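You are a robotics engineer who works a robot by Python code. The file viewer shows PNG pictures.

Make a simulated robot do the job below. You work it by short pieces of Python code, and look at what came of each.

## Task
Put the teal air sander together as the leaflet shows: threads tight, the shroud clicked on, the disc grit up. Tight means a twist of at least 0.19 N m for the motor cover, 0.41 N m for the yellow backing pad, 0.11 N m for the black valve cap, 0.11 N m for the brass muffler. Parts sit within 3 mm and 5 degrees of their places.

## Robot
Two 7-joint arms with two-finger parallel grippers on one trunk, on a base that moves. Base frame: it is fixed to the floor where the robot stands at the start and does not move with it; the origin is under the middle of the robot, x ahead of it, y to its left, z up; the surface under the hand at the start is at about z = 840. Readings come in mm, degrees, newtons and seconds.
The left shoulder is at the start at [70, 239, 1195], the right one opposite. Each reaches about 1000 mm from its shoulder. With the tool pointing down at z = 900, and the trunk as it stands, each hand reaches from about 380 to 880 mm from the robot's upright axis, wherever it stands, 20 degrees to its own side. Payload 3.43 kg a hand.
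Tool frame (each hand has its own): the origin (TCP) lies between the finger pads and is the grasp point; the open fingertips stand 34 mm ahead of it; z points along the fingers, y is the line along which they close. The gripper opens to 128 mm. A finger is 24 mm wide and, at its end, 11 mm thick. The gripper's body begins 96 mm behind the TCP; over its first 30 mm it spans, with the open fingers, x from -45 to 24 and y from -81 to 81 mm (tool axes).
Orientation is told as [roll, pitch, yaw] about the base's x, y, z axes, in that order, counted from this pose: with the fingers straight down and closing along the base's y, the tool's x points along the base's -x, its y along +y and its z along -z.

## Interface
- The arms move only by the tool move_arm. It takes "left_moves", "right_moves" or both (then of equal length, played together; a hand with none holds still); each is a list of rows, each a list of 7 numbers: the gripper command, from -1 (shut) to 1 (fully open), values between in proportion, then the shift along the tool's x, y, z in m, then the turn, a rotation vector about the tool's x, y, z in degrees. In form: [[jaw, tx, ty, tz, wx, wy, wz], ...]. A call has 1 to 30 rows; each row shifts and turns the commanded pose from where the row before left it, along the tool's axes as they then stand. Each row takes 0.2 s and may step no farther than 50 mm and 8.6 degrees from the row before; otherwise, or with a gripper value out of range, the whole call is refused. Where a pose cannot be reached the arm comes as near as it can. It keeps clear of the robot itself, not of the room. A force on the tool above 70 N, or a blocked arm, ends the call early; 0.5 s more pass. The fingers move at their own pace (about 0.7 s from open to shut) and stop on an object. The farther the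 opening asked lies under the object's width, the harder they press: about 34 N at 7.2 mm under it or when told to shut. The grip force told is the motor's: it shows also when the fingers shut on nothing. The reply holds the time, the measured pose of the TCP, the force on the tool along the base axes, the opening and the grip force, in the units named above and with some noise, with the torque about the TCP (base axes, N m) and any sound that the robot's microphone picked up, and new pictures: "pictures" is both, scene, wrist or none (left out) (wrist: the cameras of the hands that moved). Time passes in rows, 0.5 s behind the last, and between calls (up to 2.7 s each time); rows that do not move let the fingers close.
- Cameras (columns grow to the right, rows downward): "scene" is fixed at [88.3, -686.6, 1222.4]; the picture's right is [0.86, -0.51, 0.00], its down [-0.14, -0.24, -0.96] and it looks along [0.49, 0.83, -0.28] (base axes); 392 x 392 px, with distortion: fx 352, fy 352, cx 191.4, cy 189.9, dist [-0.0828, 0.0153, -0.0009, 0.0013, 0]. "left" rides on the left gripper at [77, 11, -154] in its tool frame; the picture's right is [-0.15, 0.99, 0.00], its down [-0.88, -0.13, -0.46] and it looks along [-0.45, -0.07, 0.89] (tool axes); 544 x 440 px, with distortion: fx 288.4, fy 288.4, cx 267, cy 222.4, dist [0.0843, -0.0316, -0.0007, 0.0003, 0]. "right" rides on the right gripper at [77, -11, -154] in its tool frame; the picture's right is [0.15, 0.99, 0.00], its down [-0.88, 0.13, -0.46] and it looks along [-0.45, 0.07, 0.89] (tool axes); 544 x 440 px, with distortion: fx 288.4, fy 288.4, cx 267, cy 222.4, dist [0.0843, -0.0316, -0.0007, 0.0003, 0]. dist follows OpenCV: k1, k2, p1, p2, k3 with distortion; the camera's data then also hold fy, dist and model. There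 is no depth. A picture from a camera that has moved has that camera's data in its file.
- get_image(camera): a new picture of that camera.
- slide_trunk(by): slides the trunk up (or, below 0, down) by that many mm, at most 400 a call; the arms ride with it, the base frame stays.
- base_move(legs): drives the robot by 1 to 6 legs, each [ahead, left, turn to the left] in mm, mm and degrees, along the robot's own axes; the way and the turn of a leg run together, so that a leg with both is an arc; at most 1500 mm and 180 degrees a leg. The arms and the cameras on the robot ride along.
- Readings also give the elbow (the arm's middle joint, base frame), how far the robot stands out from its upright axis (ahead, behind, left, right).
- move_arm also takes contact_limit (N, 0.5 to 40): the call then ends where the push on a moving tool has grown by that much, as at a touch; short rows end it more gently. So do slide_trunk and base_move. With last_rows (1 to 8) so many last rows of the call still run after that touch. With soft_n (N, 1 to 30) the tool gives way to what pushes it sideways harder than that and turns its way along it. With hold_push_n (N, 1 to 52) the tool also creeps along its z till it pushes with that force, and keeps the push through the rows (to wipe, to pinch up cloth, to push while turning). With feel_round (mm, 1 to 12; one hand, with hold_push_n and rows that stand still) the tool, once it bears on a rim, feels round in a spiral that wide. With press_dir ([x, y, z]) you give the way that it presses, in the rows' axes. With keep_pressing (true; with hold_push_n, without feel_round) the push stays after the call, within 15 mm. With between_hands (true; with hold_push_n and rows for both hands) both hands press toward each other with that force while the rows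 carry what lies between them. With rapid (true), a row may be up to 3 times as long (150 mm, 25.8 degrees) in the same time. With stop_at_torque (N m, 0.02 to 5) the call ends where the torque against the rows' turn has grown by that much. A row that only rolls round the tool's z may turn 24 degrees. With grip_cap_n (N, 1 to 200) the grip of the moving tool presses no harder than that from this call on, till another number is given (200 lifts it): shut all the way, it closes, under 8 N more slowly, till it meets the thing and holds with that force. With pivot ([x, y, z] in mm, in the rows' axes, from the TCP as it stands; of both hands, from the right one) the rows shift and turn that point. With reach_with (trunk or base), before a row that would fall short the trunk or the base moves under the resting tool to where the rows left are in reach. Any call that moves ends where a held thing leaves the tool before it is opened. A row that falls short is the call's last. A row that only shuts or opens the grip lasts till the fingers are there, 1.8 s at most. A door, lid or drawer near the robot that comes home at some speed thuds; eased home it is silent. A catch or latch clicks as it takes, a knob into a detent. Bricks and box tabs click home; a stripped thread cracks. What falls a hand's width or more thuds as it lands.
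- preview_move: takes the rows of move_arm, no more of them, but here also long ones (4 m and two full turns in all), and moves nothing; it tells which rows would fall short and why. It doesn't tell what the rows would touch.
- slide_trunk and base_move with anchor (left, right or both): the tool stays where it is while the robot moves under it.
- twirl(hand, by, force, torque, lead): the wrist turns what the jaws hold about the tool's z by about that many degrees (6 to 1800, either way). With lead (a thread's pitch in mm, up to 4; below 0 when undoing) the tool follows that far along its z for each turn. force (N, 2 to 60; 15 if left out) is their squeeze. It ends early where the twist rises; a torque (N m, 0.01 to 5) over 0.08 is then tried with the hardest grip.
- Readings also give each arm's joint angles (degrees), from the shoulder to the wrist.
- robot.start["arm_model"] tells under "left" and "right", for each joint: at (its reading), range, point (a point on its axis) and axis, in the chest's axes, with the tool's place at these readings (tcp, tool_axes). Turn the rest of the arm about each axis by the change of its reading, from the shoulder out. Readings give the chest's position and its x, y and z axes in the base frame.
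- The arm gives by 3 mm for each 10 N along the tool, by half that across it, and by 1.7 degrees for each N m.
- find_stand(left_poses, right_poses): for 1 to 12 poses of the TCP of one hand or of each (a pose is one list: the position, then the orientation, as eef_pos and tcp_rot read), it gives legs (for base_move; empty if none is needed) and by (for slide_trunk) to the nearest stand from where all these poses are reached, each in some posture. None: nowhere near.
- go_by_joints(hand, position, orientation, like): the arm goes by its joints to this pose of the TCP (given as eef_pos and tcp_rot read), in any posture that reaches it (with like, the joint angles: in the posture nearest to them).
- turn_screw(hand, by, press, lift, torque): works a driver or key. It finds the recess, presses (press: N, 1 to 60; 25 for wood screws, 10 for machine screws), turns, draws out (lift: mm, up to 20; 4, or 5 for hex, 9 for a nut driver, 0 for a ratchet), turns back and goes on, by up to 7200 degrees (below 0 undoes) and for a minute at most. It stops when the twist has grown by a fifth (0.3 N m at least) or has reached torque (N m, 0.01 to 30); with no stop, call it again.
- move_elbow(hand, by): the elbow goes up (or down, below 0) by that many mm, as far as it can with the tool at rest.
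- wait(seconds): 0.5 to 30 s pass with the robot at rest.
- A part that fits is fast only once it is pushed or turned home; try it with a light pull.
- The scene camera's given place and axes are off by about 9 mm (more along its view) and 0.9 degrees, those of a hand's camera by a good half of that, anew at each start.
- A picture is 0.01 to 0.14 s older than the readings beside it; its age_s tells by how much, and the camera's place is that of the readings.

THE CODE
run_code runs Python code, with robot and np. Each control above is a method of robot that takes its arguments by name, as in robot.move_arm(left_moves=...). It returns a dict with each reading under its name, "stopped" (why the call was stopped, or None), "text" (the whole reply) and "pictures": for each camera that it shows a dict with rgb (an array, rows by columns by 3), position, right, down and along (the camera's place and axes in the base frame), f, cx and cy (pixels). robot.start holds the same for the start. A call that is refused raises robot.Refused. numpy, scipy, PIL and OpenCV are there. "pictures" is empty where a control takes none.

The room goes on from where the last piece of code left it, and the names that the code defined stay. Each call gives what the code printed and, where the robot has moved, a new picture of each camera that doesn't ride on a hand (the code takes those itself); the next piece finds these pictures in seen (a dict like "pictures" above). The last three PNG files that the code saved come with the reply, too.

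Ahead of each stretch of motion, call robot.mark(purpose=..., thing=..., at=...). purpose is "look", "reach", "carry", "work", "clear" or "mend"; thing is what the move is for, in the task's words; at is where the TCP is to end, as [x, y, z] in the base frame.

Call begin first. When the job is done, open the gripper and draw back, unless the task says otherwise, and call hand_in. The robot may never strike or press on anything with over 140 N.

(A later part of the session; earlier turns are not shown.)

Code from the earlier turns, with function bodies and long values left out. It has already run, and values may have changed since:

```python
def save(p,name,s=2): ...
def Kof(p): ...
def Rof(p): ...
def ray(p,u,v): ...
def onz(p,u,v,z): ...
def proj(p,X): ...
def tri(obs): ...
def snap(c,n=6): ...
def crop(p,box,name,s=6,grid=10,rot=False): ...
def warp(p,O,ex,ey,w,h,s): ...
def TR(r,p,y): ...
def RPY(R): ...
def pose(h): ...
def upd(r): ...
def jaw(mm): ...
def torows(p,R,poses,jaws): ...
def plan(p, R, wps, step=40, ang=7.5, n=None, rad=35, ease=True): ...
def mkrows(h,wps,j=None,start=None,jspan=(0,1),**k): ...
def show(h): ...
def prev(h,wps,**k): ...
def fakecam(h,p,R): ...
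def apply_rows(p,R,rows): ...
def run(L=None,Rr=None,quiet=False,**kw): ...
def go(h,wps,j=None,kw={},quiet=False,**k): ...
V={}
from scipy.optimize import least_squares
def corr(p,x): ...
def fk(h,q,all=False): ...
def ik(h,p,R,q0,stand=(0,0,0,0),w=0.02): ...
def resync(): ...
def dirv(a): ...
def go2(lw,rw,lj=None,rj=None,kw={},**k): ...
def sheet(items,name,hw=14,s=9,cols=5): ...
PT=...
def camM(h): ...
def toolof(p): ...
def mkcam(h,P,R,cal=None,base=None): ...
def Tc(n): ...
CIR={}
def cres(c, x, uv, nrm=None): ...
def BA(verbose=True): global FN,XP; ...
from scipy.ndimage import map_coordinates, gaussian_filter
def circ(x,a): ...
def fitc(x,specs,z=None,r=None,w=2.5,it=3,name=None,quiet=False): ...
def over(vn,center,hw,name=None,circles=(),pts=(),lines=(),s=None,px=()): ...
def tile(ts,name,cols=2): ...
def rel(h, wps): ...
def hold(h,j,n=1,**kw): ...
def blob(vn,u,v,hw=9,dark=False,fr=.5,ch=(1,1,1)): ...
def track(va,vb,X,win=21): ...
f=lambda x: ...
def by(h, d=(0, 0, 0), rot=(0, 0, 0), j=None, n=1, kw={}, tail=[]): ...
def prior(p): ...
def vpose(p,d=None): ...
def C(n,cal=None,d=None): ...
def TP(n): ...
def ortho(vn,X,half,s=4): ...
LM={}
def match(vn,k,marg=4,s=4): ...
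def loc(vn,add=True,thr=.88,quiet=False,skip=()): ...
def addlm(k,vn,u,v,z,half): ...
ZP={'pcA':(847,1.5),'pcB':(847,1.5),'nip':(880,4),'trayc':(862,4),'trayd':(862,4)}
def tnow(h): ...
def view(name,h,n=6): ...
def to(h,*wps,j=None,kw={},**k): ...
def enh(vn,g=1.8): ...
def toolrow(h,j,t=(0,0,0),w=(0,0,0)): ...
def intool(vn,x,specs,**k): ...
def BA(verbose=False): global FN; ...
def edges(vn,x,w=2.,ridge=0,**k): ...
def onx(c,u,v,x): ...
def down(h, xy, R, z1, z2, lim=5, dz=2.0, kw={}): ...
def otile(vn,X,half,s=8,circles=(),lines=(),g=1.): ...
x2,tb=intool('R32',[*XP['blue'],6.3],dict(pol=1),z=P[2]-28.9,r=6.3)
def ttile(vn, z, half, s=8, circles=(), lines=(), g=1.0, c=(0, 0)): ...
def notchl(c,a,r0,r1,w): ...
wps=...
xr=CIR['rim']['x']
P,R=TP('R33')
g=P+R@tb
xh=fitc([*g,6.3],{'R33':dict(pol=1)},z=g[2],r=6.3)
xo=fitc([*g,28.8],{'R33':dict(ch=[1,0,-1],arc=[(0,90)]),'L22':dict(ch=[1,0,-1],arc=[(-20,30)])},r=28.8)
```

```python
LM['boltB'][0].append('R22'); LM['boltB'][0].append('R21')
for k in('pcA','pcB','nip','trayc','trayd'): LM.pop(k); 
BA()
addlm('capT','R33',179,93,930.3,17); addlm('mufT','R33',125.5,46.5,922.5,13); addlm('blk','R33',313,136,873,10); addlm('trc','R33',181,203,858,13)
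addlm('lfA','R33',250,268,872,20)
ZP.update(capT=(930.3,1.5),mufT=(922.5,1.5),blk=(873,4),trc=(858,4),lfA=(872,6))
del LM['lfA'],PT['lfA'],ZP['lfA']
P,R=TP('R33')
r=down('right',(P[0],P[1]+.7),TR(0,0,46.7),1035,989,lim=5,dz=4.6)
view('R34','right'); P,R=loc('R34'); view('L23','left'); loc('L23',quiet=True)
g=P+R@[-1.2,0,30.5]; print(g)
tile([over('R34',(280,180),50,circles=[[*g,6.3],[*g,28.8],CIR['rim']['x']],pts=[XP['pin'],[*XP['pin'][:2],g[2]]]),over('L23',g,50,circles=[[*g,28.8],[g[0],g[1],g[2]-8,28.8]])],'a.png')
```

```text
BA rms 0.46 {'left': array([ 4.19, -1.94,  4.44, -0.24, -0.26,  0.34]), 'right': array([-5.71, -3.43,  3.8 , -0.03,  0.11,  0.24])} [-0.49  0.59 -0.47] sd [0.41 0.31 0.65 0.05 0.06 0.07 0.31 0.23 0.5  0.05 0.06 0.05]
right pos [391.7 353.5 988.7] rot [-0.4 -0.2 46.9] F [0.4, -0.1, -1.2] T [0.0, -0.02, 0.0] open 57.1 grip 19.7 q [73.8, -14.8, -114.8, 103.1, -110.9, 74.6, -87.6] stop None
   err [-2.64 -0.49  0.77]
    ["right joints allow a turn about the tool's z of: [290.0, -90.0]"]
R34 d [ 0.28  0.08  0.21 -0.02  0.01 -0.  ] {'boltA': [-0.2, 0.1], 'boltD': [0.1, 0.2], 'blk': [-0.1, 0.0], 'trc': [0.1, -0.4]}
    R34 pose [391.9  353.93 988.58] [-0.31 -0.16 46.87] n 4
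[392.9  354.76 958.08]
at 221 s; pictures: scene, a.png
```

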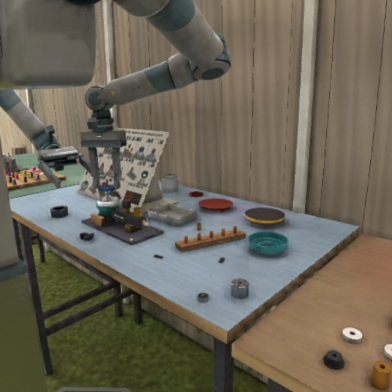

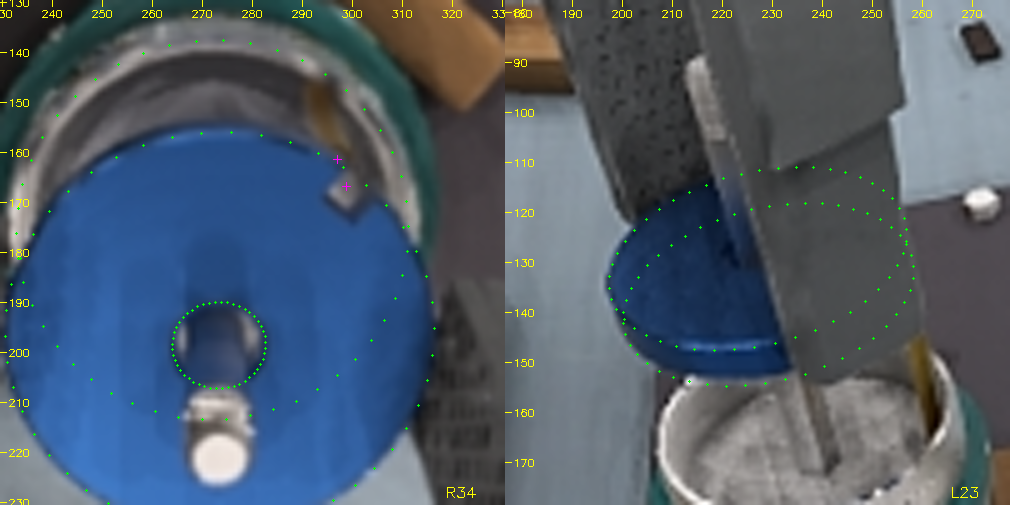

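```python
PT['tip']['R34']=blob('R34',273.3,221,8,fr=.6); print(proj(C('R34'),XP['tip'])-PT['tip']['R34'])
PIN=XP['pin'].copy(); SH=np.r_[XP['tip'][:2],0]
tile([otile('R34',[SH[0],SH[1],g[2]],34,s=13,circles=[[*SH,4],[*g,28.8],[*PIN,2]],g=1.3)],'a.png',1)
```

```text
[[-0.26 -0.36]]
at 221 s; pictures: a.png
```

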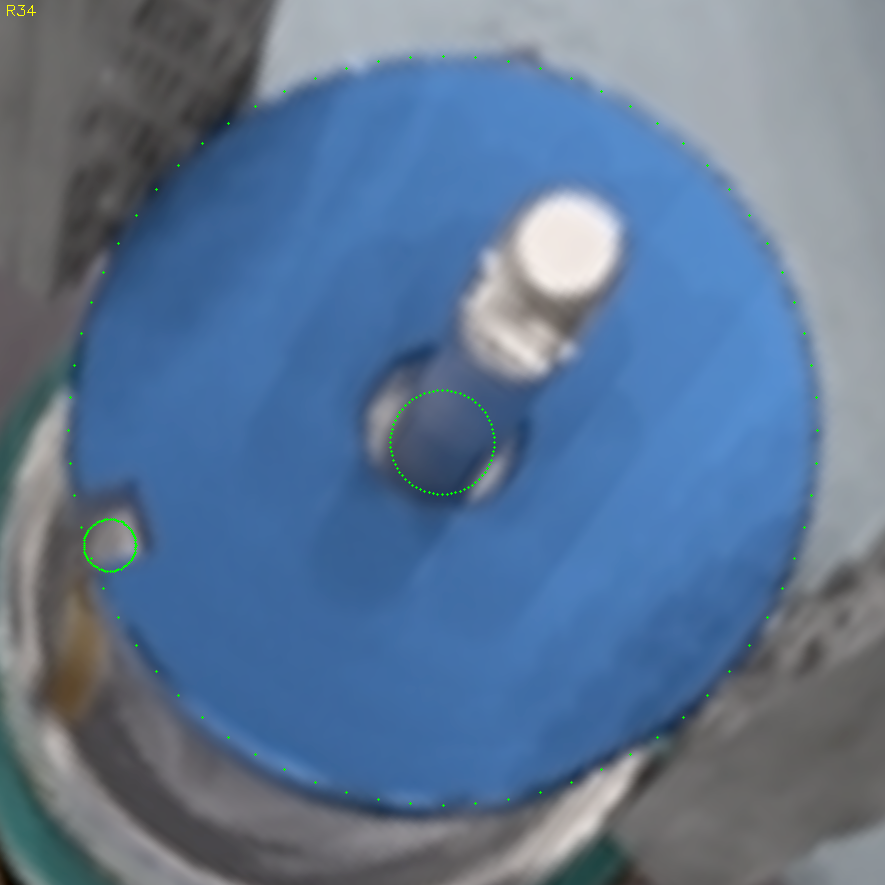

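```python
P,R=TP('R34')
r=down('right',(P[0]-.2,P[1]-1.0),TR(-.1,0,46.9),987,951.5,lim=5,dz=3)
view('R35','right'); P,R=loc('R35'); view('L24','left'); loc('L24',quiet=True)
g=P+R@[-1.2,0,30.5]; print(g)
tile([otile('R35',[SH[0],SH[1],g[2]],36,s=8,circles=[[*SH,4],[*g,28.8],[*PIN,2]],g=1.3),over('L24',g,45,circles=[[*g,28.8],CIR['rim']['x']])],'a.png')
```

```text
right pos [391.3 353.1 952.6] rot [-0.3 -0.2 46.9] F [0.5, 0.1, -0.9] T [0.05, 0.0, -0.04] open 57.1 grip 19.6 q [70.8, -14.8, -117.8, 100.1, -113.7, 72.4, -88.5] stop stopped in row 13 (right hand): the force on the tool changed by as much as was asked; the commanded pose now lies on the row's line, as far along as the tool got
   err [0. 0. 0.]
    ["right joints allow a turn about the tool's z of: [240.0, -90.0]", "stopped in row 13 (right hand): the force on the tool changed by as much as was asked; the commanded pose now lies on the row's line, as far along as the tool got"]
R35 d [ 0.14 -0.76  0.11  0.    0.   -0.04] {'boltA': [0.0, -0.1], 'boltD': [0.1, 0.3], 'blk': [-0.2, -0.2]}
    R35 pose [391.53 352.33 953.31] [-0.23 -0.22 46.88] n 3
[392.52 353.21 922.81]
at 224 s; pictures: scene, a.png
```

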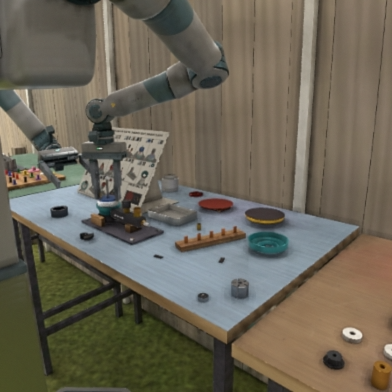

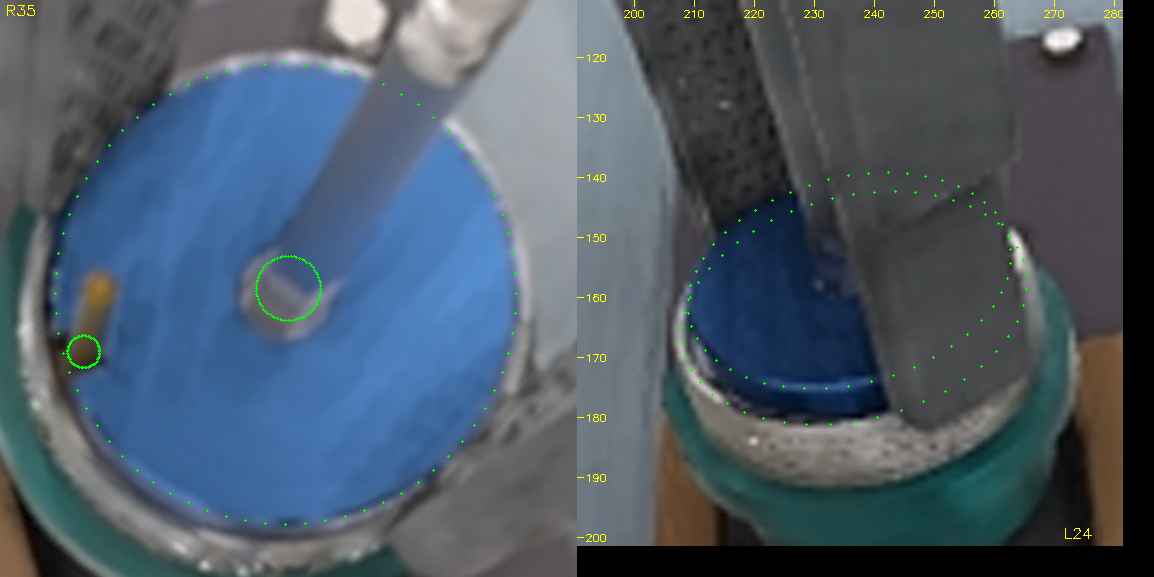

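```python
robot.mark(purpose='clear',thing='blue end plate',at=[392,353,1000])
r=run(Rr=[toolrow('right',jaw(66)),toolrow('right',jaw(68),(0,0,-2)),toolrow('right',jaw(68),(0,0,-18)),toolrow('right',jaw(66),(0,0,-24))])
view('R36','right'); P,R=loc('R36'); view('L25','left'); loc('L25',quiet=True)
tile([over(enh('R36',1.3),[SH[0],SH[1],915],50,circles=[CIR['rim']['x']]),over('L25',[SH[0],SH[1],920],45,circles=[CIR['rim']['x']])],'a.png'); del V['tmp']
```

```text
right pos [391.1 352.8 997.1] rot [-0.3 -0.2 46.9] F [0.0, 0.7, 0.5] T [-0.04, -0.01, -0.02] open 66.4 grip 0.1 q [74.6, -14.6, -114.2, 104.2, -110.4, 75.0, -87.0] stop None
   err [ 0.07 -0.35  0.5 ]
    ["right joints allow a turn about the tool's z of: [290.0, -90.0]"]
R36 d [-0.19  0.23  0.12 -0.01  0.02 -0.01] {'boltA': [-0.0, 0.1], 'boltD': [0.4, 0.1], 'boltC': [-0.4, -0.3], 'blk': [0.0, 0.1]}
    R36 pose [390.93 352.53 996.99] [-0.27 -0.18 46.84] n 4
at 226 s; pictures: scene, a.png
```

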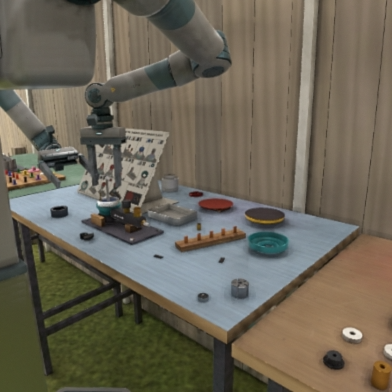

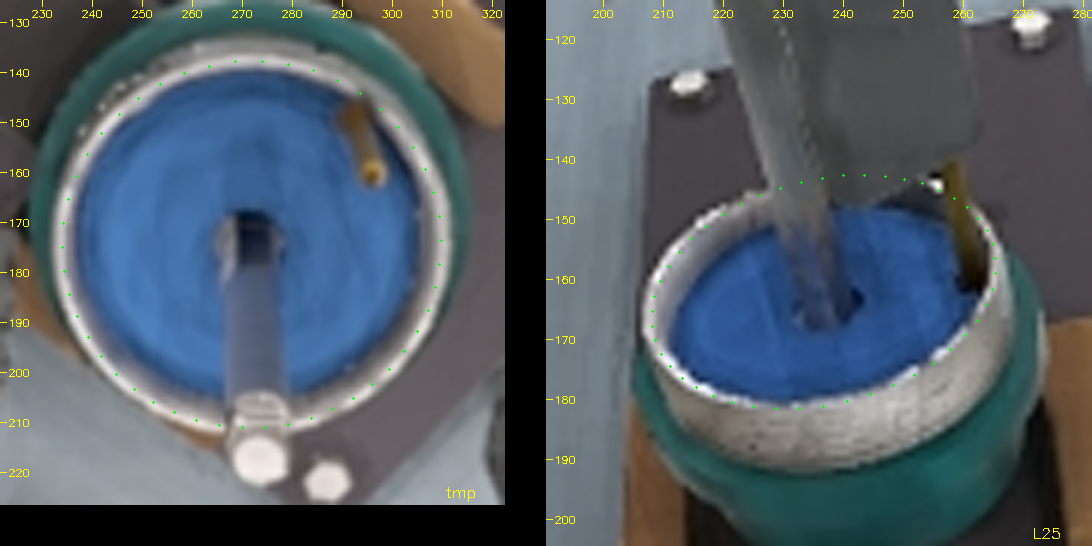

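```python
xp=fitc([SH[0],SH[1],911,28.6],{'R36':dict(ch=[1,0,-1],arc=[(-40,170)]),'L25':dict(ch=[1,0,-1],arc=[(250,380)])},w=2.5)
loc('R28',quiet=True)
for k,uv in dict(boltA=(335.5,142.5),boltB=(273.3,227.5)).items(): PT[k]['R28']=blob('R28',*uv,9,fr=.6)
PT['cw']['R28']=blob('R28',113,219.5,7,True); PT['spacer']['R28']=blob('R28',508.5,71.5,9,True)
CIR['rim']['e']['R28']=edges('R28',CIR['rim']['x'],w=2.5,ridge=1,arc=[(180,380)]); BA()
def pent(a0,z,R_=5.0): return [np.r_[SH[:2]+R_*dirv(a0+72*k)[:2],z] for k in range(6)]
def pl(a0,z0,z1): return [pent(a0,z0),pent(a0,z1)]
ts=[over(enh(v,.8),[SH[0],SH[1],915],hw,pts=[[SH[0],SH[1],z] for z in(904,914,924,934)]) for v,hw in(('R22',22),('R21',22),('R28',36),('L22',16),('R11',18),('R36',14))]; del V['tmp']
tile(ts,'a.png',3)
for v in('R22','R21','R28','L22','R11','R36'):
    d=C(v)['position']-[SH[0],SH[1],915]; print(v,np.degrees(np.arctan2(d[1],d[0])).round(1),np.degrees(np.arctan2(d[2],np.hypot(*d[:2]))).round(1))
```

```text
[393.18 353.23 911.2   28.66] rms {'R36': (28, 0.11), 'L25': (15, 0.2)}
BA rms 0.47 {'left': array([ 4.07, -1.87,  4.25, -0.25, -0.21,  0.35]), 'right': array([-5.57, -3.41,  3.5 , -0.02,  0.09,  0.26])} [-0.48  0.64 -0.55] sd [0.37 0.3  0.62 0.04 0.06 0.07 0.27 0.21 0.46 0.04 0.05 0.04]
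R22 -121.8 65.2
R21 -44.3 53.4
R28 -43.5 56.6
L22 115.0 38.3
R11 -71.7 51.5
R36 -122.7 72.0
at 226 s; pictures: a.png
```

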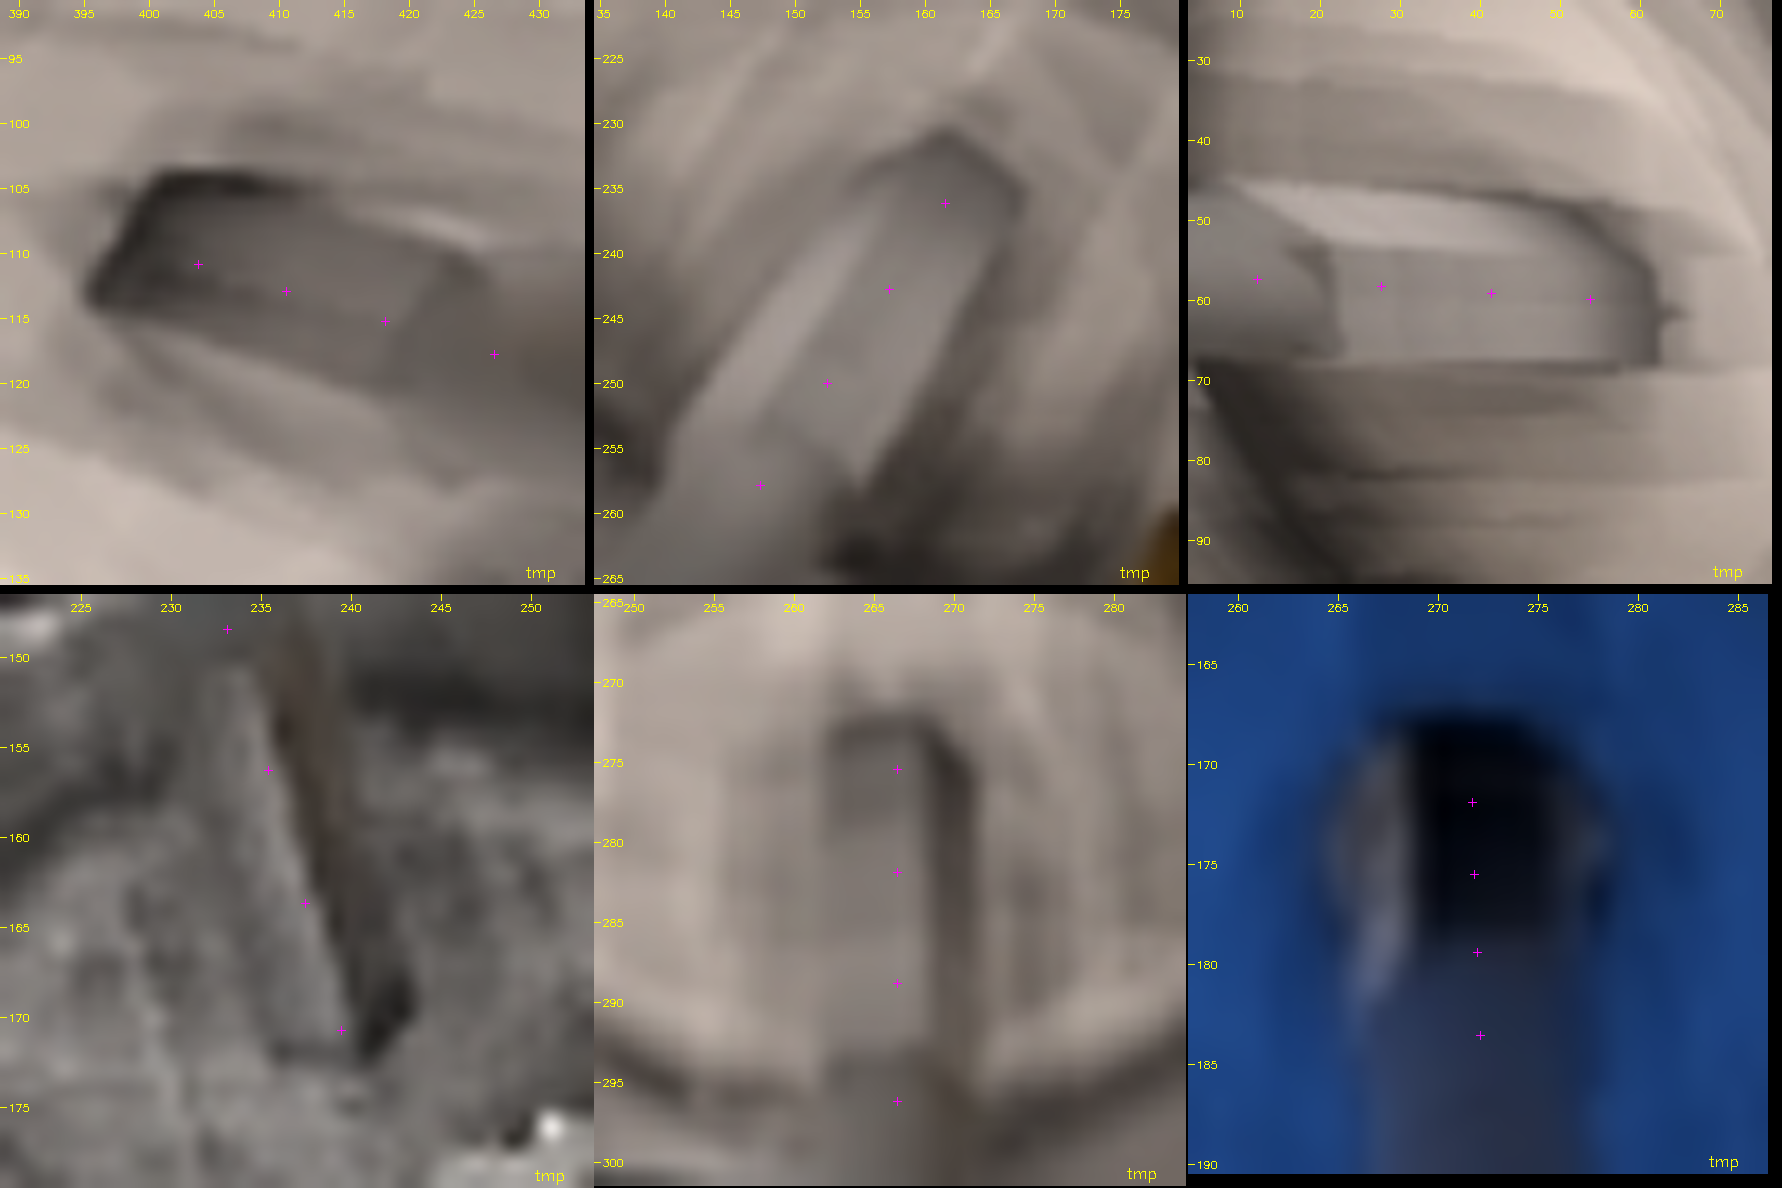

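```python
SH=np.r_[XP['tip'][:2],0]; PIN=XP['pin'].copy(); print(SH,PIN,CIR['rim']['x'])
ob={'R22':[(400.7,103.7),(395.2,114.0)],'R21':[(161.6,230.6),(167.7,235.4),(154.5,234.3)],'R28':[(62.3,56.3),(62.5,68.5),(53,48)],'L22':[(235.6,172.2),(241,172.7),(243.7,169)],'R11':[(262,273),(268,272.3),(271.4,276)]}
def f(x):
    out=[]
    for v,l in ob.items():
        Q=proj(C(v),np.array(pent(x[0],x[1],x[2]))[:5]+[x[3],x[4],0])
        for uv in l: d=Q-uv; out+=list(d[np.argmin((d*d).sum(1))])
    return np.array(out)
b=min((least_squares(f,[a,904,5,0,0]) for a in range(0,72,12)),key=lambda s:s.cost); print(b.x,np.sqrt(np.mean(b.fun**2)))
A0=b.x[0]%72; print('vertex',A0,'flat normal',(A0+36)%72)
ts=[over(enh(v,.8),[SH[0],SH[1],915],hw,lines=[pent(A0,b.x[1],b.x[2]),pent(A0,931,b.x[2])]) for v,hw in(('R22',22),('R21',22),('R28',36),('L22',16),('R11',18),('R36',14))]; del V['tmp']
tile(ts,'a.png',3)
```

```text
[392.88 353.92   0.  ] [367.27 345.95 945.57] [392.8  353.72 917.69  31.21]
[ 49.09 904.63   5.1    0.53  -0.47] 0.6514688005899257
vertex 49.08803571627502 flat normal 13.088035716275016
at 226 s; pictures: a.png
```

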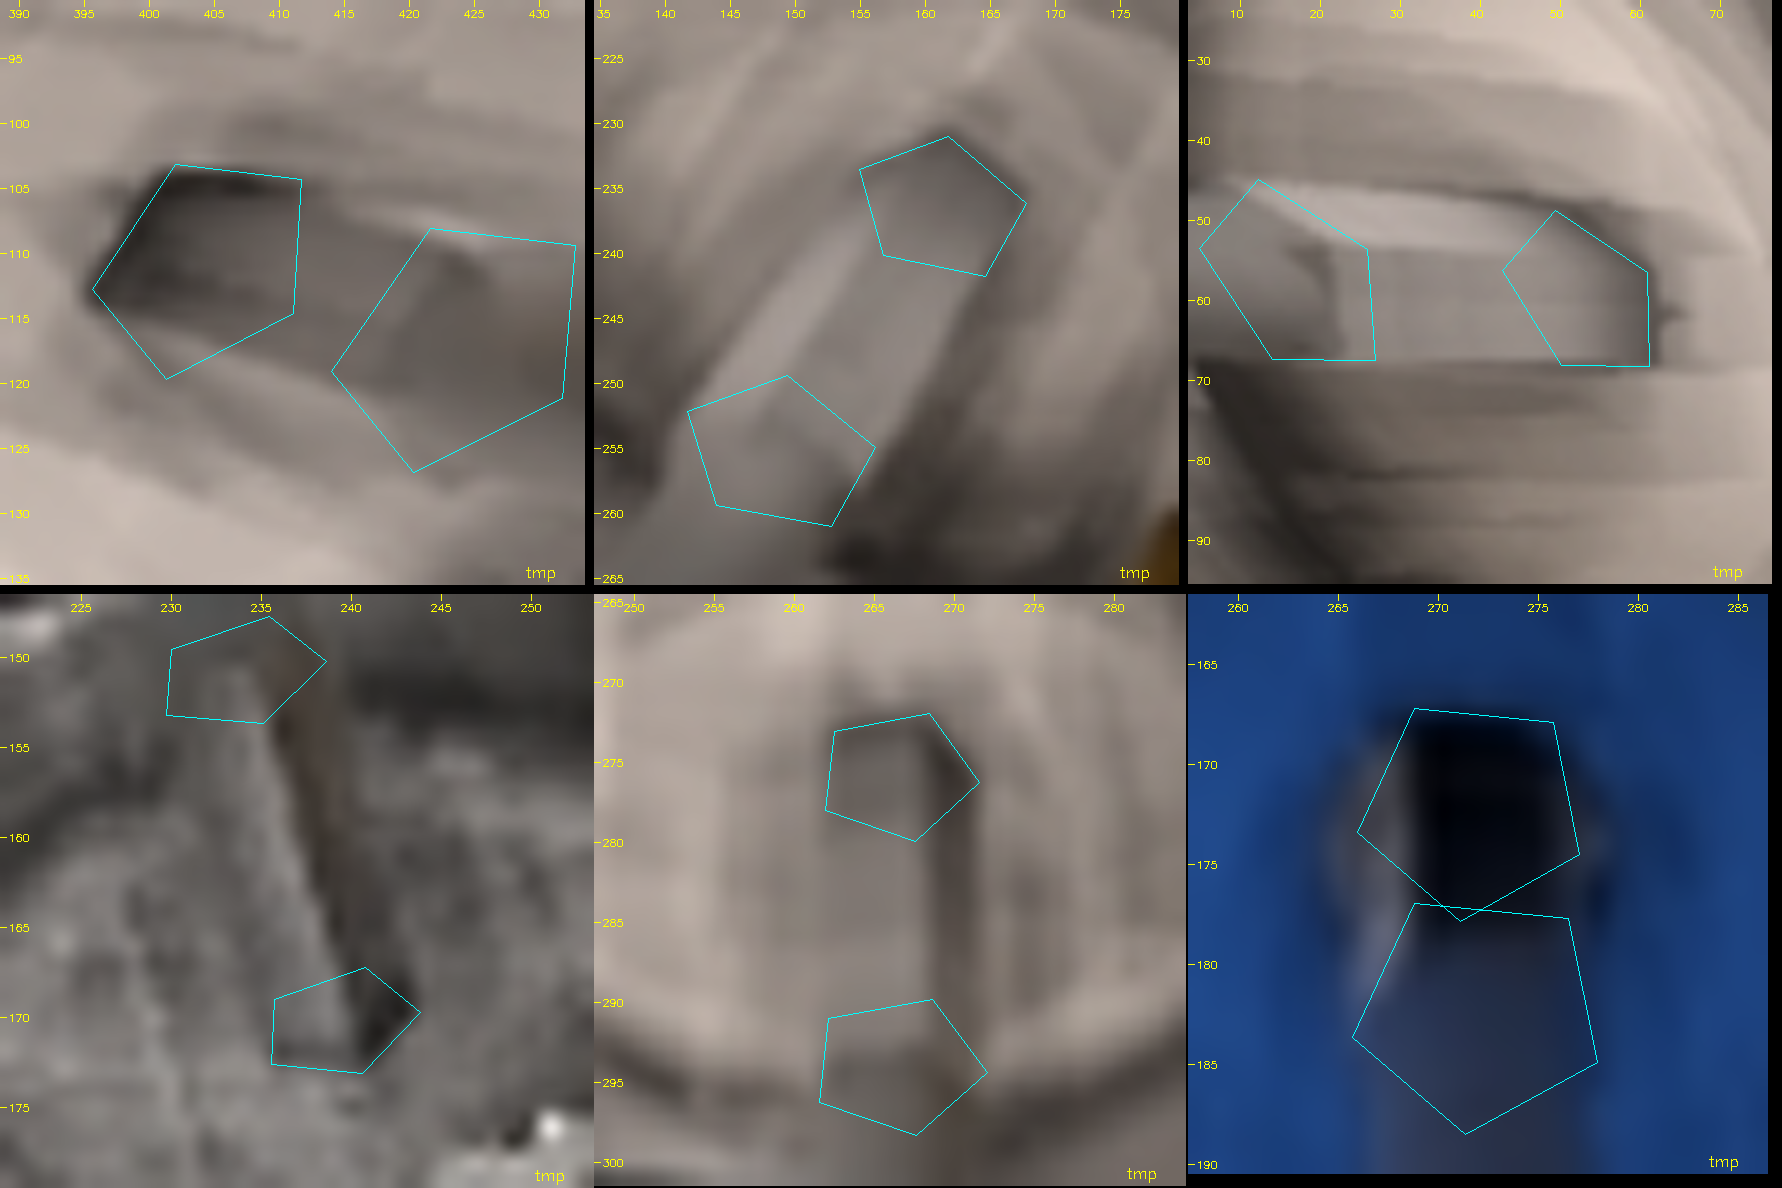

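```python
RO=XP['rotor'].copy(); print(RO)
wps=[([392,351,1050],TR(0,0,46)),([500,100,1005],TR(0,0,41)),([492,-182,925],TR(0,0,35.5)),([RO[0],RO[1],886.5],TR(0,0,35.5))]
prev('right',wps,step=44,rad=20)
robot.mark(purpose='reach',thing='rotor',at=[RO[0],RO[1],886])
r=to('right',*wps,j=jaw(50),step=44,rad=20,jspan=(.2,.7))
view('R37','right'); P,R=TP('R37'); save(V['R37'],'b.png')
zt=P[2]-RO[2]
def rotl(c,a0,r=17.6): 
    return [notchl(c,a0+72*k,7.2,r,3.2) for k in range(5)]+[[np.array(c[:2])+5.4*dirv(a0+36+72*k)[:2] for k in range(6)]]
t=R.T@(RO-P); print(t)
tile([ttile('R37',zt,24,s=16,circles=[[t[0],t[1],17.6]],lines=rotl(t,0),g=1.2)],'a.png',1)
```

```text
[ 489.54 -187.26  865.62]
17 rows
every row is in reach
    ["right joints allow a turn about the tool's z of: [310.0, -70.0]"]
right pos [ 491.5 -188.9  886.4] rot [ 0.1  0.3 35.8] F [-0.1, -0.7, 0.9] T [-0.03, -0.01, 0.01] open 49.9 grip 0.1 q [54.8, 68.1, -120.6, 128.1, -148.3, 56.1, -117.5] stop None
   miss [ 1.22 -1.38  0.13]
[ 0.08  1.78 21.02]
at 230 s; pictures: scene, b.png, a.png
```

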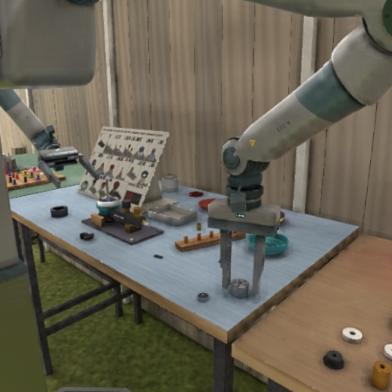

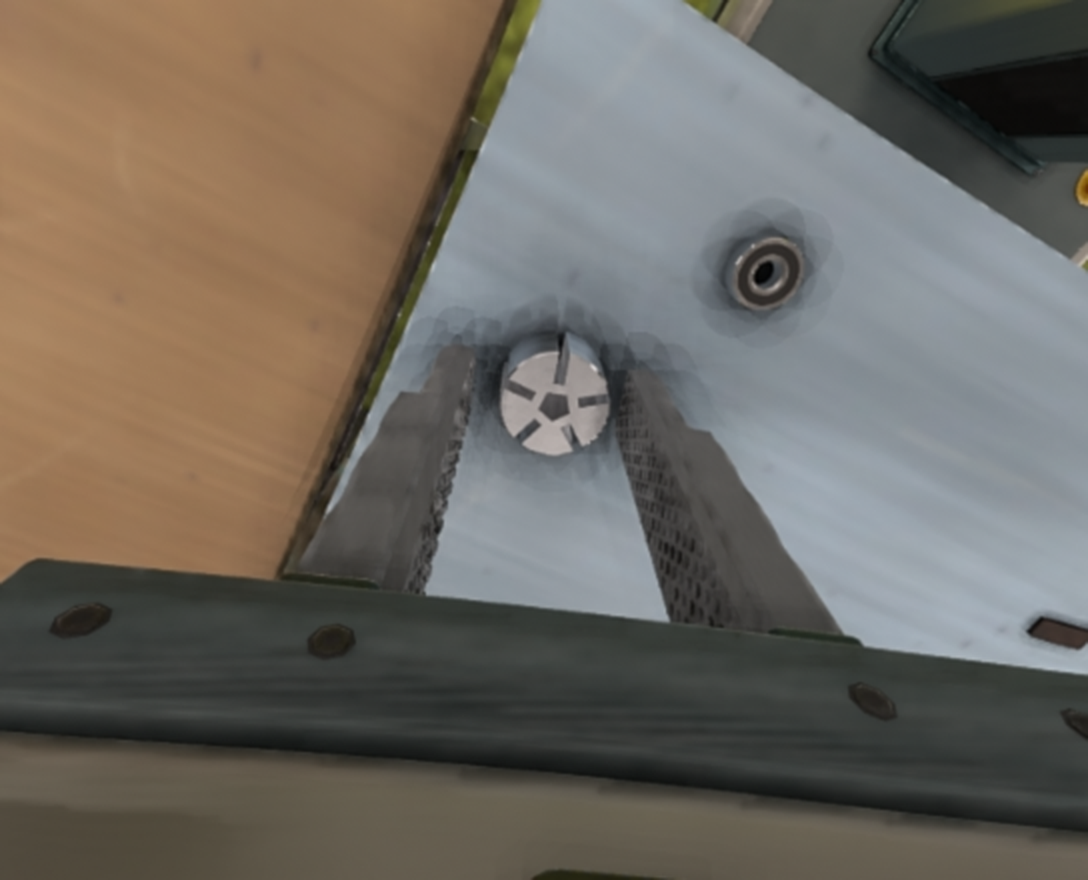

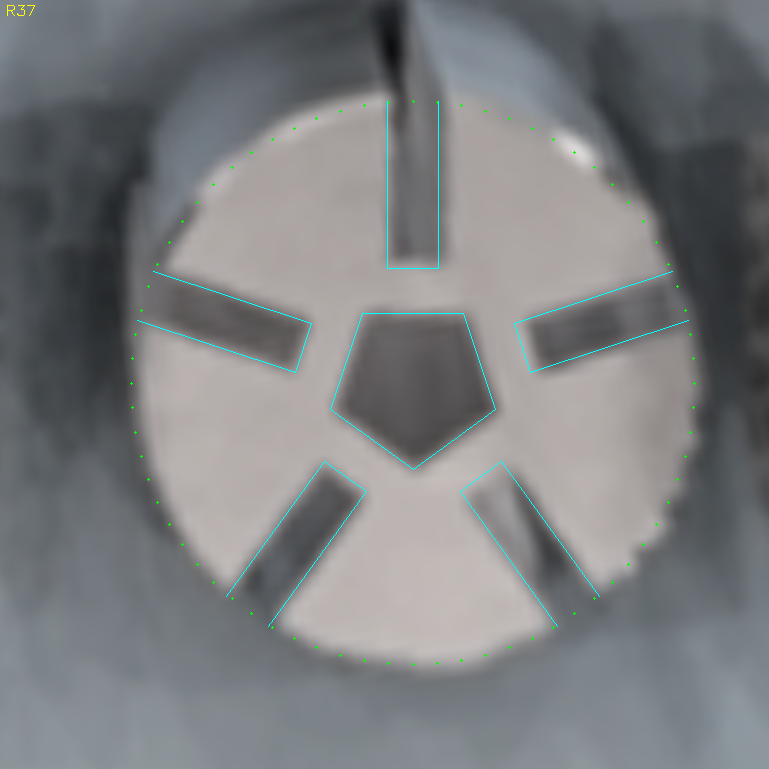

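```python
r=run(Rr=[toolrow('right',jaw(43),(0.1,2.0,0)),toolrow('right',-1)],grip_cap_n=22)
view('R38','right')
def fitrotor(vn,frame,z,c0,a0,sl=range(5),hole=True):
    # matches the dark slots and the hole to a plan view; frame 'tool' or 'base'
    cam=Tc(vn) if frame=='tool' else C(vn); img=gaussian_filter(V[vn]['rgb'].astype(float).mean(2),.5)
    def score(x):
        sc=0
        for k in sl:
            d=dirv(x[2]+72*k); n=np.array([-d[1],d[0],0]); rr=np.linspace(8.5,16.3,12)[:,None]; base=np.array([x[0],x[1],z])+rr*d
            for sg in(-1,1):
                a=proj(cam,base+sg*2.15*n); b=proj(cam,base+sg*1.1*n); sc+=np.tanh((map_coordinates(img,[a[:,1],a[:,0]],order=1)-map_coordinates(img,[b[:,1],b[:,0]],order=1))/60).mean()
        return -sc
    from scipy.optimize import minimize
    s=minimize(score,[c0[0],c0[1],a0],method='Nelder-Mead',options=dict(initial_simplex=np.array([c0[0],c0[1],a0])+np.array([[0,0,0],[.7,0,0],[0,.7,0],[0,0,2]]),xatol=.01,fatol=1e-4)); return s.x,-s.fun
xr_,sc=fitrotor('R38','tool',21,(0,0),0); print(xr_,sc)
YW=15.2+36+xr_[2]; print(YW)
wps=[([492,-182,935],TR(0,0,37)),([500,90,1010],TR(0,0,44)),([400,335,1058],TR(0,0,YW)),([SH[0],SH[1],1058],TR(0,0,YW)),([SH[0],SH[1],1047],TR(0,0,YW))]
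robot.mark(purpose='carry',thing='rotor',at=[SH[0],SH[1],958])
r=to('right',*wps,step=42,rad=25)
view('R39','right'); P,R=loc('R39'); view('L26','left'); loc('L26',quiet=True)
xr2,sc=fitrotor('R39','tool',21,xr_[:2],xr_[2]); print(xr2,sc)
g=P+R@[xr2[0],xr2[1],21]; gb=P+R@[xr2[0],xr2[1],46.3]; print(gb-XP['tip'])
tile([ttile('R39',21,24,s=12,circles=[[xr2[0],xr2[1],17.6]],lines=rotl(xr2,xr2[2]),g=1.2),over('L26',gb,42,circles=[[*g,17.6],[*gb,17.6]],lines=[[XP['tip'],XP['tip']-[0,0,60]]])],'a.png')
```

```text
right pos [ 489.1 -187.3  887.4] rot [ 0.2  0.3 35.9] F [-1.2, 0.8, 1.9] T [0.03, 0.01, 0.0] open 35.2 grip 19.8 q [54.6, 67.9, -120.5, 128.3, -148.4, 56.5, -117.2] stop None
   err [ 0.79 -2.21  1.21]
    ["right joints allow a turn about the tool's z of: [310.0, -70.0]"]
[ 0.07 -0.07  0.34] 5.648942399816992
51.54231704982079
    ["right joints allow a turn about the tool's z of: [280.0, -80.0]"]
right pos [ 394.8  355.6 1046.2] rot [ 0.  -0.4 51.2] F [-0.2, 0.8, -1.2] T [0.01, 0.0, 0.0] open 35.2 grip 19.9 q [66.9, -11.3, -100.3, 107.7, -113.9, 91.8, -95.5] stop None
   miss [ 1.1   1.3  -0.39]
R39 d [-0.51 -0.15  0.01 -0.01  0.02  0.05] {'boltA': [-0.0, 0.4], 'cw': [0.1, -0.5], 'boltD': [-0.3, 0.0], 'mufT': [0.1, -0.1], 'blk': [-0.0, 0.1]}
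    R39 pose [ 393.46  355.07 1046.63] [-0.01 -0.42 51.17] n 5
[-0.05 -0.28  0.84] 6.082965963031756
[1.05 1.28 6.83]
at 235 s; pictures: scene, a.png
```

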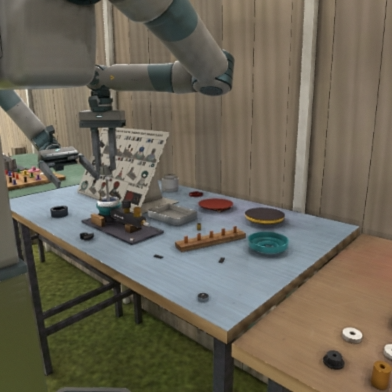

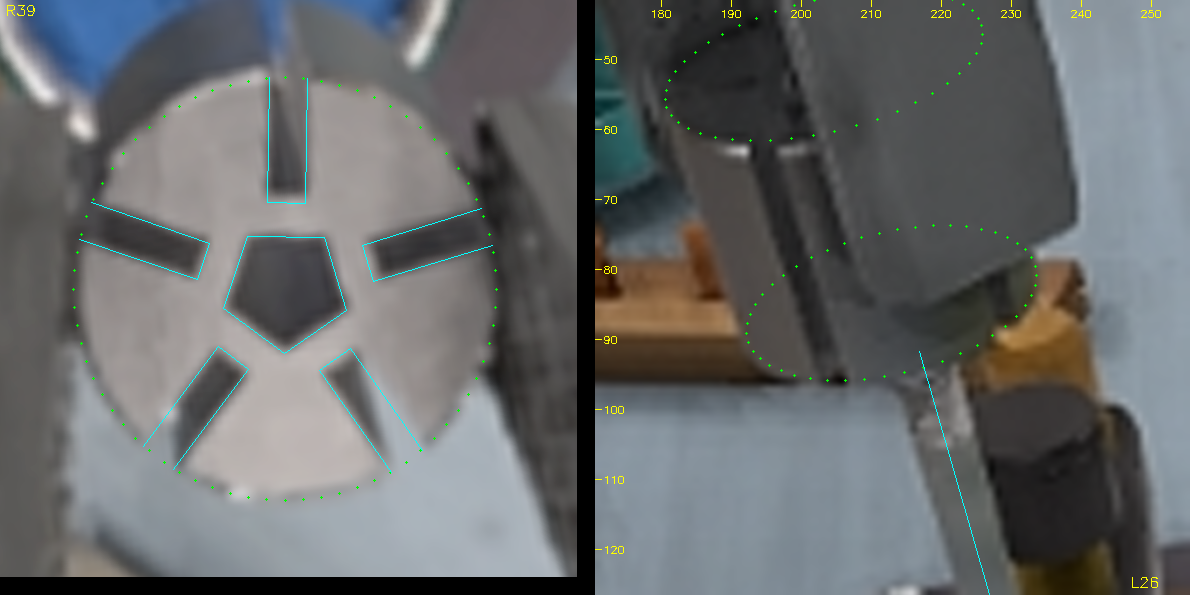

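```python
r=to('right',([SH[0],SH[1]-.4,1042],TR(0,0,YW)),step=3)
view('R40','right'); P,R=loc('R40'); view('L27','left'); loc('L27',quiet=True)
gb=P+R@[xr2[0],xr2[1],46.3]; print(gb-XP['tip'])
```

```text
["right joints allow a turn about the tool's z of: [280.0, -80.0]"]
right pos [ 392.9  353.2 1041. ] rot [-0.1  0.2 51.7] F [-0.3, 0.2, -2.0] T [0.02, 0.0, 0.02] open 35.2 grip 19.8 q [66.6, -11.2, -100.7, 107.3, -113.6, 91.5, -96.2] stop None
   miss [-0.19 -0.11 -0.66]
R40 d [-0.22  0.16  0.51  0.04 -0.03 -0.01] {'boltA': [-0.1, 0.3], 'boltD': [-0.1, 0.1], 'mufT': [0.0, -0.3], 'blk': [0.2, 0.0]}
    R40 pose [ 392.46  353.56 1041.85] [-0.1   0.11 51.63] n 4
[-0.15 -0.6   2.05]
at 236 s; pictures: scene
```

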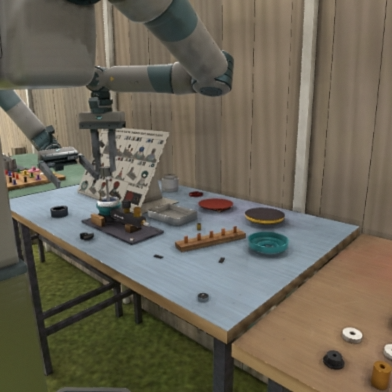

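```python
r=down('right',(P[0]+.15,P[1]+.45),R,1040,955,lim=6,dz=3.5)
view('R41','right'); P,R=loc('R41'); view('L28','left'); loc('L28',quiet=True)
g=P+R@[xr2[0],xr2[1],21]; gb=P+R@[xr2[0],xr2[1],46.3]; print(gb-SH)
tile([over(enh('R41',1.3),g,50,circles=[[*g,17.6]]),over('L28',gb,45,circles=[[*g,17.6],[*gb,17.6]])],'a.png'); del V['tmp']
```

```text
right pos [392.3 352.6 959.1] rot [-0.1  0.3 51.7] F [1.8, 1.0, -0.4] T [0.07, 0.01, 0.03] open 35.2 grip 19.8 q [60.8, -10.6, -107.3, 100.4, -120.4, 85.2, -100.0] stop stopped in row 26 (right hand): the force on the tool changed by as much as was asked; the commanded pose now lies on the row's line, as far along as the tool got
   err [0. 0. 0.]
    ["right joints allow a turn about the tool's z of: [170.0, -80.0]", "stopped in row 26 (right hand): the force on the tool changed by as much as was asked; the commanded pose now lies on the row's line, as far along as the tool got"]
R41 d [-0.1  -0.35  0.97 -0.03 -0.01 -0.  ] {'boltA': [-0.1, -0.0], 'boltD': [0.0, 0.0], 'blk': [0.0, -0.0]}
    R41 pose [392.67 353.2  960.  ] [-0.15  0.15 51.68] n 3
[  0.06  -1.02 913.7 ]
at 242 s; pictures: scene, a.png
```

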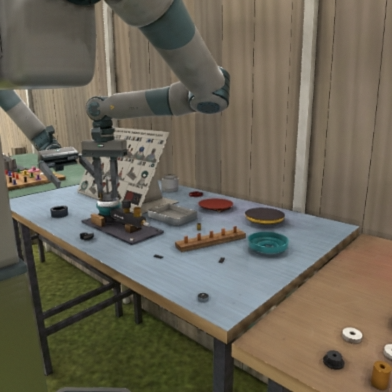

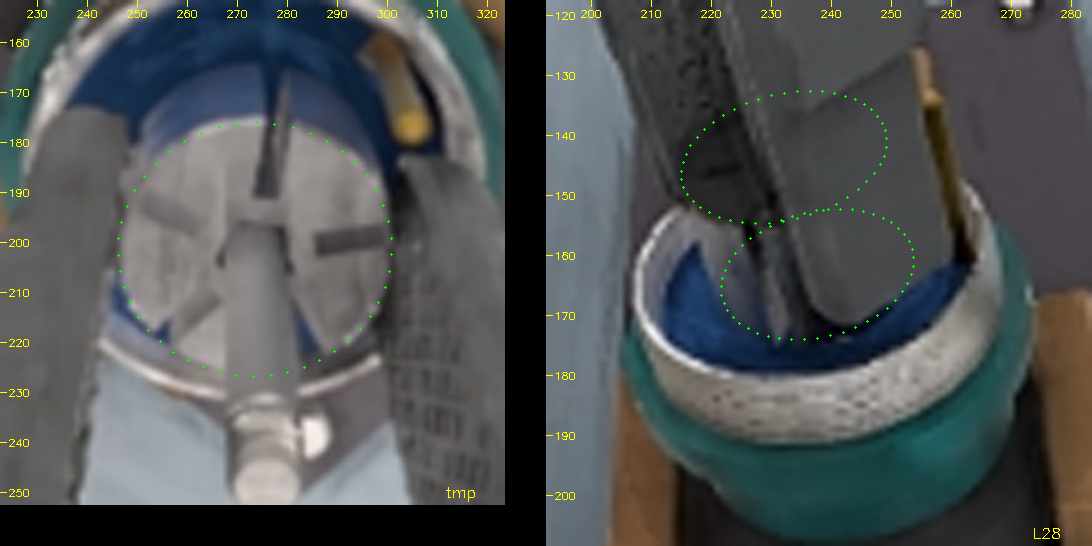

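```python
print('red',tri([(C('R1'),484.3,184.7),(C('R2'),386.5,144.3)]),onz(C('R2'),386.5,144.3,848))
print('cover',onz(C('R2'),460,151,900),onz(C('R2'),460,151,910))
s=C('R33'); print('cyl',onz(s,435,199,865))
tile([over('R2',(386,144),25),over('R2',(452,148),35),over('R33',(432,197),40),over('R1',(484,184),25)],'a.png')
for vn in('R39','R36','R34'): print(vn,proj(C(vn),onz(s,435,199,865)))
def best(h,p,R,stand,seeds):
    o=[ik(h,p,R,np.array(q,float),stand) for q in seeds]; return min(o,key=lambda t:t[1])
sr=[[70,35,-100,100,-115,80,-110]]; sl=[[70,45,-100,110,60,-80,60]]
for stand in[(103,238,15,258),(75,230,15,258),(70,74,15,258)]:
    print(stand)
    for p,y in[([275,483,880],15),([393,354,1050],15),([393,354,1080],15),([393,354,960],15),([783,462,880],15),([740,604,910],15)]: print('  L',p,*best('left',p,TR(0,0,y),stand,sl))
    for p,y in[([393,354,1060],40),([393,354,970],40),([500,50,900],0),([415,-164,877],0),([291,275,877],100),([810,102,890],0),([757,309,890],20),([783,462,880],30)]: print('  R',p,*best('right',p,TR(0,0,y),stand,sr))
```

```text
red (array([789.51, 480.04, 853.82]), [np.float64(0.3), np.float64(0.3)]) [789.45 482.87 848.  ]
cover [738.32 618.8  900.  ] [738.67 611.91 910.  ]
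cyl [266.61 517.34 865.  ]
R39 [[426.67 205.9 ]]
R36 [[458.27 216.36]]
R34 [[463.85 218.66]]
(103, 238, 15, 258)
  L [275, 483, 880] [  37.   45. -105.  133.   26.  -82.   98.] 0.0 [ 219.  808. 1191.]
  L [393, 354, 1050] [  60.   20.  -95.  137.   59. -100.  115.] 0.0 [ 426.  688. 1244.]
  L [393, 354, 1080] [  64.   19.  -94.  139.   64. -100.  119.] 0.0 [ 444.  685. 1271.]
  L [393, 354, 960] [ 50.  22. -98. 128.  47. -95. 106.] 0.0 [ 378.  692. 1188.]
  L [783, 462, 880] [ 62.  -1. -89.  32.  73. -67.  37.] 0.0 [ 486.  546. 1254.]
  L [740, 604, 910] [ 64.  20. -90.  55.  74. -69.  38.] 0.0 [ 440.  694. 1274.]
  R [393, 354, 1060] [  67.    7. -100.  129. -115.   95.  -83.] 0.0 [ 621.  104. 1284.]
  R [393, 354, 970] [  58.    9. -105.  121. -127.   90.  -89.] 0.0 [ 592.   82. 1223.]
  R [500, 50, 900] [  50.   57. -103.  126. -138.   69.  -84.] 0.0 [ 510. -256. 1280.]
  R [415, -164, 877] [  43.   82. -116.  123. -153.   43.  -92.] 0.0 [ 392. -369. 1381.]
  R [291, 275, 877] [  53.    7. -128.  124. -143.   82. -131.] 0.0 [ 563.   87. 1184.]
  R [810, 102, 890] [  62.   37.  -93.   70. -105.   64. -128.] 0.0 [ 603. -115. 1282.]
  R [757, 309, 890] [  63.   17.  -96.   66. -109.   68. -131.] 0.0 [ 619.   32. 1262.]
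  R [783, 462, 880] [  62.  -17.  -88.   10. -105.   64. -165.] 8.3 [ 537.  265. 1266.]
(75, 230, 15, 258)
  L [275, 483, 880] [  40.   45. -104.  130.   30.  -80.   96.] 0.0 [ 205.  803. 1201.]
  L [393, 354, 1050] [ 62.  21. -95. 133.  61. -97. 111.] 0.0 [ 401.  691. 1261.]
  L [393, 354, 1080] [ 66.  20. -94. 135.  66. -97. 114.] 0.0 [ 417.  690. 1287.]
  L [393, 354, 960] [ 52.  22. -97. 124.  49. -92. 103.] 0.0 [ 359.  690. 1203.]
  L [783, 462, 880] [ 63. -10. -87.  10.  76. -64.  23.] 7.6 [ 469.  470. 1266.]
  L [740, 604, 910] [ 64.  15. -88.  43.  76. -69.  30.] 0.0 [ 431.  653. 1274.]
  R [393, 354, 1060] [  69.    9.  -99.  125. -114.   92.  -87.] 0.0 [ 600.   86. 1296.]
  R [393, 354, 970] [  60.   10. -104.  118. -125.   88.  -93.] 0.0 [ 573.   69. 1236.]
  R [500, 50, 900] [  52.   56. -102.  122. -134.   68.  -87.] 0.0 [ 494. -254. 1283.]
  R [415, -164, 877] [  46.   81. -114.  122. -147.   43.  -96.] 0.0 [ 374. -372. 1376.]
  R [291, 275, 877] [  56.    8. -127.  122. -141.   80. -135.] 0.0 [ 548.   73. 1199.]
  R [810, 102, 890] [  62.   33.  -92.   62. -103.   64. -133.] 0.0 [ 582.  -96. 1278.]
  R [757, 309, 890] [  63.   13.  -94.   57. -107.   68. -137.] 0.0 [ 590.   49. 1262.]
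  R [783, 462, 880] [  62.  -16.  -86.   10. -107.   62. -166.] 26.4 [ 513.  253. 1269.]
(70, 74, 15, 258)
  L [275, 483, 880] [  47.   64. -106.  124.   38.  -60.   77.] 0.0 [ 127.  722. 1304.]
  L [393, 354, 1050] [ 66.  46. -96. 136.  62. -86.  92.] 0.0 [ 288.  673. 1324.]
  L [393, 354, 1080] [ 70.  46. -95. 138.  67. -87.  93.] 0.0 [ 295.  676. 1344.]
  L [393, 354, 960] [ 57.  44. -99. 127.  52. -80.  88.] 0.0 [ 272.  660. 1273.]
  L [783, 462, 880] [ 64.   1. -84.  10.  80. -62.  10.] 19.9 [ 457.  398. 1268.]
  L [740, 604, 910] [ 65.  12. -81.  10.  82. -65.  -2.] 11.2 [ 440.  477. 1284.]
  R [393, 354, 1060] [  70.   -9.  -97.   99. -110.   90.  -96.] 0.0 [ 554.   57. 1308.]
  R [393, 354, 970] [  62.   -9. -101.   91. -118.   85. -101.] 0.0 [ 531.   49. 1253.]
  R [500, 50, 900] [  53.   35.  -99.  114. -131.   78.  -78.] 0.0 [ 542. -273. 1228.]
  R [415, -164, 877] [  43.   63. -106.  128. -148.   64.  -82.] 0.0 [ 439. -455. 1283.]
  R [291, 275, 877] [  57.   -9. -120.  100. -127.   76. -143.] 0.0 [ 510.   38. 1214.]
  R [810, 102, 890] [  63.   14.  -90.   45. -104.   67. -131.] 0.0 [ 586. -110. 1264.]
  R [757, 309, 890] [  63.  -17.  -87.   10. -106.   64. -155.] 13.4 [ 505.  104. 1273.]
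  R [783, 462, 880] [  62.  -23.  -89.   11. -109.   52. -157.] 101.5 [ 477.  138. 1277.]
at 242 s; pictures: a.png
```

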